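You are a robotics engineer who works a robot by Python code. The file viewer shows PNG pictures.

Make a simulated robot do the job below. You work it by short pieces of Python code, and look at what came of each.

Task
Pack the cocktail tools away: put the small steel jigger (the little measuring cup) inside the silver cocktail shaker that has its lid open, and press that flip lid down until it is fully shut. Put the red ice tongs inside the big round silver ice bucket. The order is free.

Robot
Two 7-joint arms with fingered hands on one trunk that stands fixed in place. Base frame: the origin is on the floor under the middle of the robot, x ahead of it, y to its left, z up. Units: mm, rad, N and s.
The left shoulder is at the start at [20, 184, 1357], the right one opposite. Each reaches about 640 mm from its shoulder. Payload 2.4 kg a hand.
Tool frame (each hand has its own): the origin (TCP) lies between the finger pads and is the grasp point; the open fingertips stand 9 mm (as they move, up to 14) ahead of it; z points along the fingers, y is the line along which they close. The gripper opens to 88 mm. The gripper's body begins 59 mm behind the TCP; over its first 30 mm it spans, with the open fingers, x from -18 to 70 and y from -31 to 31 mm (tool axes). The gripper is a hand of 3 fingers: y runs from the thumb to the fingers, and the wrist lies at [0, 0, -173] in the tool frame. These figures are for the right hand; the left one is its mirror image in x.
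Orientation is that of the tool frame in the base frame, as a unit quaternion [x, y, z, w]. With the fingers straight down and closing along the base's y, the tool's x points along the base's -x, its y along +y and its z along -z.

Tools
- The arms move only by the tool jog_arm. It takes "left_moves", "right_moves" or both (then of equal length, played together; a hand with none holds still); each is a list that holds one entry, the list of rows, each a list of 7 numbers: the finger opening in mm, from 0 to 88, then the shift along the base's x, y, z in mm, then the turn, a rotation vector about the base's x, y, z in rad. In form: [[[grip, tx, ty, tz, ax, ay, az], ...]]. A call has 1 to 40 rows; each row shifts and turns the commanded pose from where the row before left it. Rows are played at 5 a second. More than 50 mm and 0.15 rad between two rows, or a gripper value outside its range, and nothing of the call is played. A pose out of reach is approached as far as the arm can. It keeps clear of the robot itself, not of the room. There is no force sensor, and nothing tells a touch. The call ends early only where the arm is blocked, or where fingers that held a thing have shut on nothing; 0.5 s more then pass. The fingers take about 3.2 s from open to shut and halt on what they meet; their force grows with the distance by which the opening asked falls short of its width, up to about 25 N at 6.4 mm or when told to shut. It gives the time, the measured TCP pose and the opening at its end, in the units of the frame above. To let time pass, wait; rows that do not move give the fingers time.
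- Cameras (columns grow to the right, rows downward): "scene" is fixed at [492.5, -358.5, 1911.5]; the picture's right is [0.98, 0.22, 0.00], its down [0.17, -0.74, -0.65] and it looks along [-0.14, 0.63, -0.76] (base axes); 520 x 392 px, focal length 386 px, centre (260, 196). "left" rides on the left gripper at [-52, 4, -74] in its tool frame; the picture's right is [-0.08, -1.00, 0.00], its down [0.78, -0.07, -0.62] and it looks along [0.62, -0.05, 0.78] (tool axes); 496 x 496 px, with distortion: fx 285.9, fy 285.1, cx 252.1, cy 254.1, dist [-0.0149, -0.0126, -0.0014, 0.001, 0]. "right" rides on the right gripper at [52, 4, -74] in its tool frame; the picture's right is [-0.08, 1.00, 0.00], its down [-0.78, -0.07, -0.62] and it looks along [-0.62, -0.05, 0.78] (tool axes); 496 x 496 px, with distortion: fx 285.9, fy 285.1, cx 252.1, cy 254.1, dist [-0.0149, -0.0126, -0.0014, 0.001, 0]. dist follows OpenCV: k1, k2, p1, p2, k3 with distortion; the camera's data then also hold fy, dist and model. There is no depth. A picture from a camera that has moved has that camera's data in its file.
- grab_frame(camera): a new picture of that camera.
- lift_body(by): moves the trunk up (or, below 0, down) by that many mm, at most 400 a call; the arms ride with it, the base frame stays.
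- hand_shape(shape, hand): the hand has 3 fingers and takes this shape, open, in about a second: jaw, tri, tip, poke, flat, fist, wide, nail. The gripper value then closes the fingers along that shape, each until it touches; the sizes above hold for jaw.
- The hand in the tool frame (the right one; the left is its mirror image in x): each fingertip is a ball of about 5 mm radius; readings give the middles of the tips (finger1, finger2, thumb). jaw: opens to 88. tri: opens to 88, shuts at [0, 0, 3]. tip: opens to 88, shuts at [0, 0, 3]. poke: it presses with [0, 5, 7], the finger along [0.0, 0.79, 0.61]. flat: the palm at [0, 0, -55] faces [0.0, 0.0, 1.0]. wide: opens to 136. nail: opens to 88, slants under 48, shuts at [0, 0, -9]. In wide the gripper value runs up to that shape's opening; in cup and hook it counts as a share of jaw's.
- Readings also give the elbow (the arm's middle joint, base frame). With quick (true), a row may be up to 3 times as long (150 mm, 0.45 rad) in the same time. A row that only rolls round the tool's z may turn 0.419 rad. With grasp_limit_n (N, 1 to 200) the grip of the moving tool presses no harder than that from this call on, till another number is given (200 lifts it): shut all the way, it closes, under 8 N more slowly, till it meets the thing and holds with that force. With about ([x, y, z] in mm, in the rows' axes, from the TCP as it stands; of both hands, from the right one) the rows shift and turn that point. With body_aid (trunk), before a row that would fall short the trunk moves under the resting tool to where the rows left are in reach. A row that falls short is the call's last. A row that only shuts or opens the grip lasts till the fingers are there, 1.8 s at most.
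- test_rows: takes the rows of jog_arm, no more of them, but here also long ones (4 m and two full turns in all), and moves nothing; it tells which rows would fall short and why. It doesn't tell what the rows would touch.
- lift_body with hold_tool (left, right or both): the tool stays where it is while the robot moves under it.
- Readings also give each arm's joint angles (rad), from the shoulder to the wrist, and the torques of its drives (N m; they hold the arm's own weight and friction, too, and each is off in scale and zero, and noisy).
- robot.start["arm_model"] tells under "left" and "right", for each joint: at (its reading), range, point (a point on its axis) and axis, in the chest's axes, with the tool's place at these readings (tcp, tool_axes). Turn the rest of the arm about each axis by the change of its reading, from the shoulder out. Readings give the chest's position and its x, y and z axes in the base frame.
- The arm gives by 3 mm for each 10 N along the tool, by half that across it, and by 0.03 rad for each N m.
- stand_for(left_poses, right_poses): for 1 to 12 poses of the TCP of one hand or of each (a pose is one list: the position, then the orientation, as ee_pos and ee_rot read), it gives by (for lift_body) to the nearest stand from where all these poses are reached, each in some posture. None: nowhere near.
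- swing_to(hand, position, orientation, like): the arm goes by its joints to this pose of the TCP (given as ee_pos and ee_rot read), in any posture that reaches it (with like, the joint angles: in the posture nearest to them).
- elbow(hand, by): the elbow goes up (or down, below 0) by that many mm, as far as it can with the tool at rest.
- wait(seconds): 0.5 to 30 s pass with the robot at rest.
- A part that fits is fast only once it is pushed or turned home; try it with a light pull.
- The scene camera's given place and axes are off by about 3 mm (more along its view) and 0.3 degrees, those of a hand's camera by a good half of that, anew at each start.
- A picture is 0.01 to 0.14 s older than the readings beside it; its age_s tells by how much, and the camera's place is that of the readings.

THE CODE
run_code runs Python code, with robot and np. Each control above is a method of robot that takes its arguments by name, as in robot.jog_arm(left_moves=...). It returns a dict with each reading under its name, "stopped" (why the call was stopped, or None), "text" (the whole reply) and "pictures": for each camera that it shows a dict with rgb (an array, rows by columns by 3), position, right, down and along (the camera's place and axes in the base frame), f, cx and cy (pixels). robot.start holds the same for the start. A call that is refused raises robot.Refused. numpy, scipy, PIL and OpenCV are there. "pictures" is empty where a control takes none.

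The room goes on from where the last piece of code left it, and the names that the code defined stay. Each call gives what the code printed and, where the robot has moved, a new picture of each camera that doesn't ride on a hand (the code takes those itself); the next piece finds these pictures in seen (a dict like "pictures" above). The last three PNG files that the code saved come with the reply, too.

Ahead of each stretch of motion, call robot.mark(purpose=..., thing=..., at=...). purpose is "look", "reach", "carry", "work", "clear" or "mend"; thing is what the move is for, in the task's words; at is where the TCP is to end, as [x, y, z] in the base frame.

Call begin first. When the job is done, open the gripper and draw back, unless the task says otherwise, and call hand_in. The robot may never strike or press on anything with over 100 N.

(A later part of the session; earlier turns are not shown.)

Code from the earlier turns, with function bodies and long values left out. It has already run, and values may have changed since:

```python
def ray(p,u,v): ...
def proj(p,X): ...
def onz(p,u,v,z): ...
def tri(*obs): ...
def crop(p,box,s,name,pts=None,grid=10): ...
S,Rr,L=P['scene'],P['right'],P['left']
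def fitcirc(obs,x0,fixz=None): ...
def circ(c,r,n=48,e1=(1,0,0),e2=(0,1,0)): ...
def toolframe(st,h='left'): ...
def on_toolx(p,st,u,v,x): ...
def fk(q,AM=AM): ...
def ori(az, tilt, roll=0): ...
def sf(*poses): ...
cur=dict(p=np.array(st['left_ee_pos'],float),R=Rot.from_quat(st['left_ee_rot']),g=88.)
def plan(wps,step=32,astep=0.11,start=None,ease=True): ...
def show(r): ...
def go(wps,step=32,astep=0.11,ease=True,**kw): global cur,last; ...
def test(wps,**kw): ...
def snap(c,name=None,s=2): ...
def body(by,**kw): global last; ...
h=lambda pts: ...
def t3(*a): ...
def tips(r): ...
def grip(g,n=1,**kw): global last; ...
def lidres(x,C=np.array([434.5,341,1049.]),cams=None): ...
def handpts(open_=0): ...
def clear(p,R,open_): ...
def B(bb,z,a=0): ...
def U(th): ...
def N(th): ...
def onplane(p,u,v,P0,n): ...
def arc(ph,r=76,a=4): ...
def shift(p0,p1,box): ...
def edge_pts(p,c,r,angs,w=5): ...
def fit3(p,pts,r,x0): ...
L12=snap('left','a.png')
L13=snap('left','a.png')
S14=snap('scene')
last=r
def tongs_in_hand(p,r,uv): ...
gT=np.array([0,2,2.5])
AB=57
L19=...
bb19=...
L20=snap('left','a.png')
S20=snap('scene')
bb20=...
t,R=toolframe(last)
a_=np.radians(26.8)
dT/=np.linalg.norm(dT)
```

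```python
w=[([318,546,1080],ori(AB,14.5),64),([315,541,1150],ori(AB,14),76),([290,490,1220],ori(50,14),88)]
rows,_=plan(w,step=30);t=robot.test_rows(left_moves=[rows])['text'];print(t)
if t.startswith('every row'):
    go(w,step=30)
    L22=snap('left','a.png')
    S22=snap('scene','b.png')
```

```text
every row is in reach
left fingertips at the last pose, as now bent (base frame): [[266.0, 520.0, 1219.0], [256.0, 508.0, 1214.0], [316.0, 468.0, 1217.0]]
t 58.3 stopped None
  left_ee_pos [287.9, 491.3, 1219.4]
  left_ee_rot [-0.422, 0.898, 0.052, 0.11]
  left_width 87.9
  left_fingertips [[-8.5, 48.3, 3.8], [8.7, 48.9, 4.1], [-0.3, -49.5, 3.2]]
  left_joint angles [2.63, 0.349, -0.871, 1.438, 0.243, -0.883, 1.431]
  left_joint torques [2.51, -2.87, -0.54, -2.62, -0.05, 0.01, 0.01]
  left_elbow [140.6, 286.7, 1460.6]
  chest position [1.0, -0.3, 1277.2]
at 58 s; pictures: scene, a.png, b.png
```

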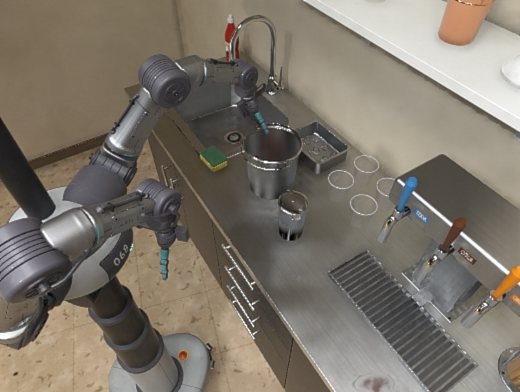

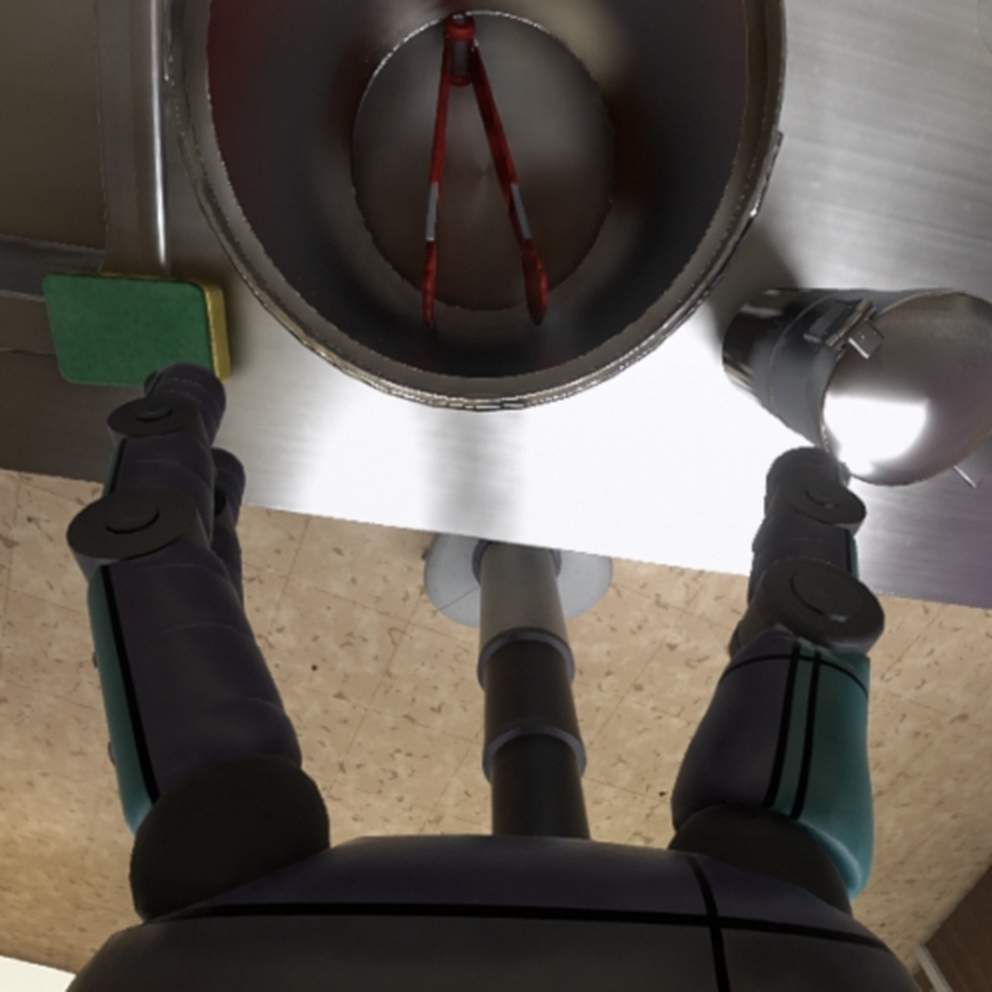

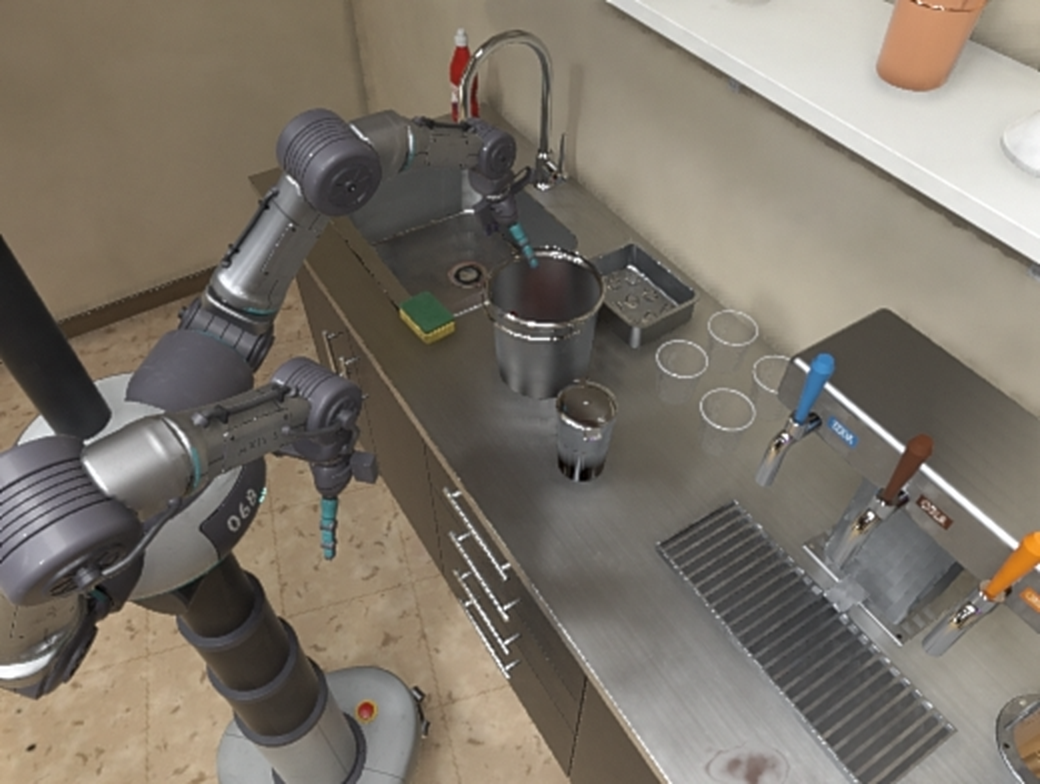

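```python
crop(L22,(355,130,496,255),7,'a.png')
crop(L19,(350,195,496,325),7,'b.png')
for p,pts in ((L22,[(820,420),(828,380),(890,305),(930,291),(975,296),(975,450),(935,476),(890,487),(855,478)]),(L19,[(803,550),(820,510),(880,464),(920,459),(960,472),(984,510),(975,560),(905,615),(860,623),(825,610)])):
    c=fitcirc([(p,h(pts))],[428,359,1055.5,45],fixz=1055.5)[0]
    e=edge_pts(p,[c[0],c[1],1055.5],c[3],np.radians(np.arange(0,360,4)),2)
    print(c,fit3(p,e,45,[428,359,1055.5]))
print('tab corner',t3((L12,641,411),(L19,969,603)),'other',t3((L13,347,592),(L19,931,630),(L22,976,488)))
print('hinge leaf',t3((L12,75,495),(L19,850,513),(L22,868,359)))
print('moved?',shift(S,S22,(246,165,278,200)),shift(S14,S22,(280,195,305,214)))
```

```text
[ 427.9  358.8 1055.5   44.6] (array([ 429.6,  356.3, 1051.9]), 'open deg', np.float64(-0.5), 'side', np.float64(-1.0), np.float64(0.23), 67)
[ 427.   360.9 1062.3   44.4] (array([ 428.2,  357.2, 1052.4]), 'open deg', np.float64(-0.6), 'side', np.float64(0.3), np.float64(0.24), 81)
tab corner (array([ 457.5,  303.6, 1052.5]), [0.1, 0.1]) other (array([ 436.2,  297.4, 1055.2]), [0.2, 1.2, 1.2])
hinge leaf (array([ 412. ,  391. , 1059.6]), [0.5, 0.9, 1.1])
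moved? (0.954, array([-0.16, -0.03])) (0.99, array([0.  , 0.01]))
at 58 s; pictures: a.png, b.png
```

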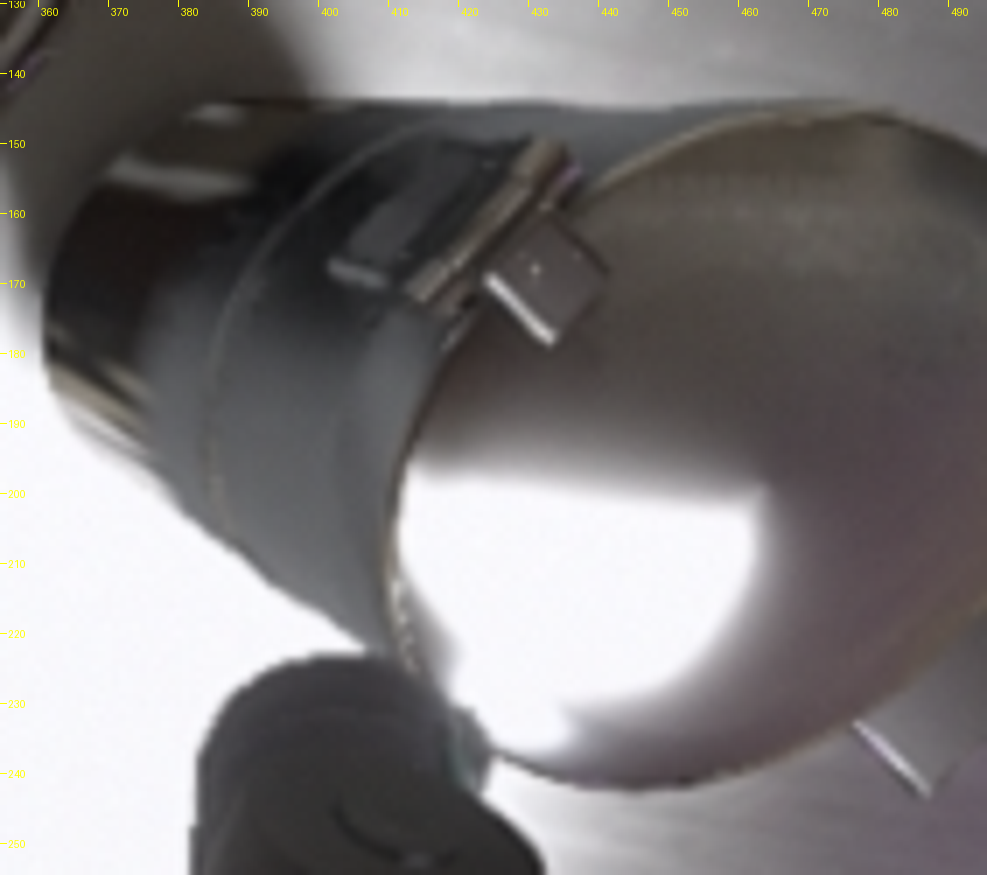

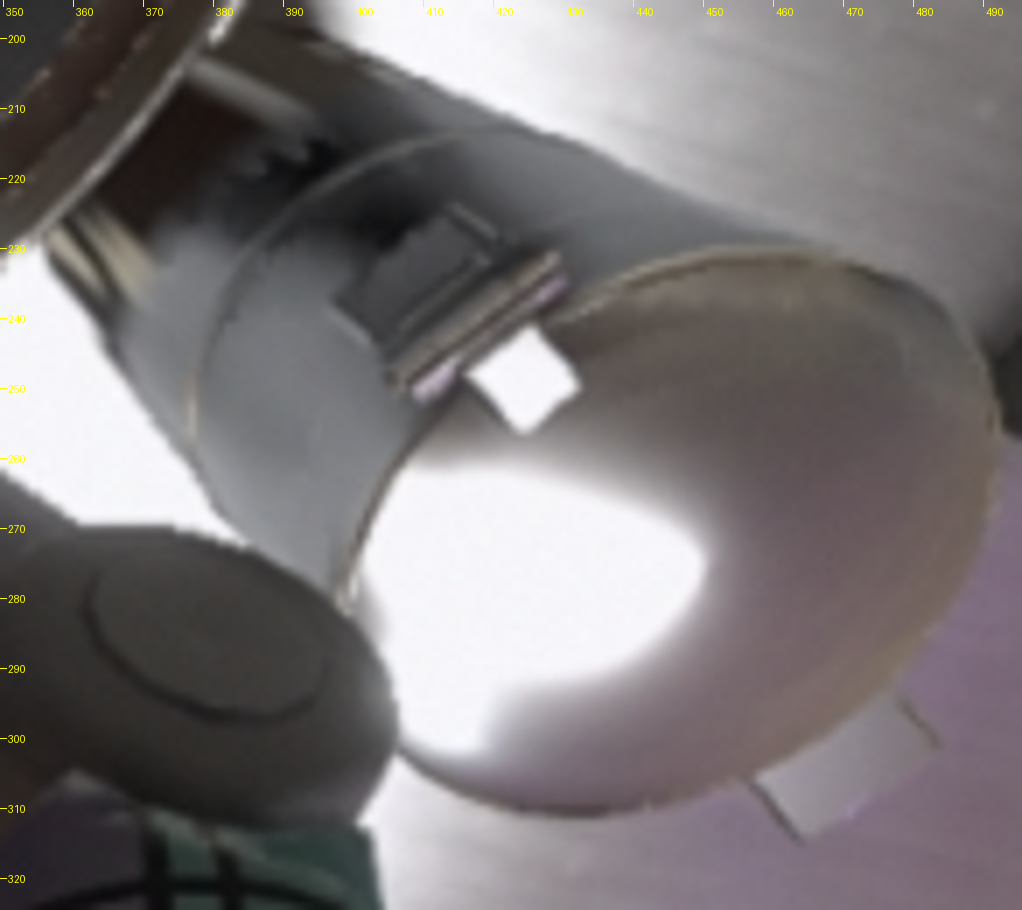

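Request:
hand_in()

```text
Handed in.
```

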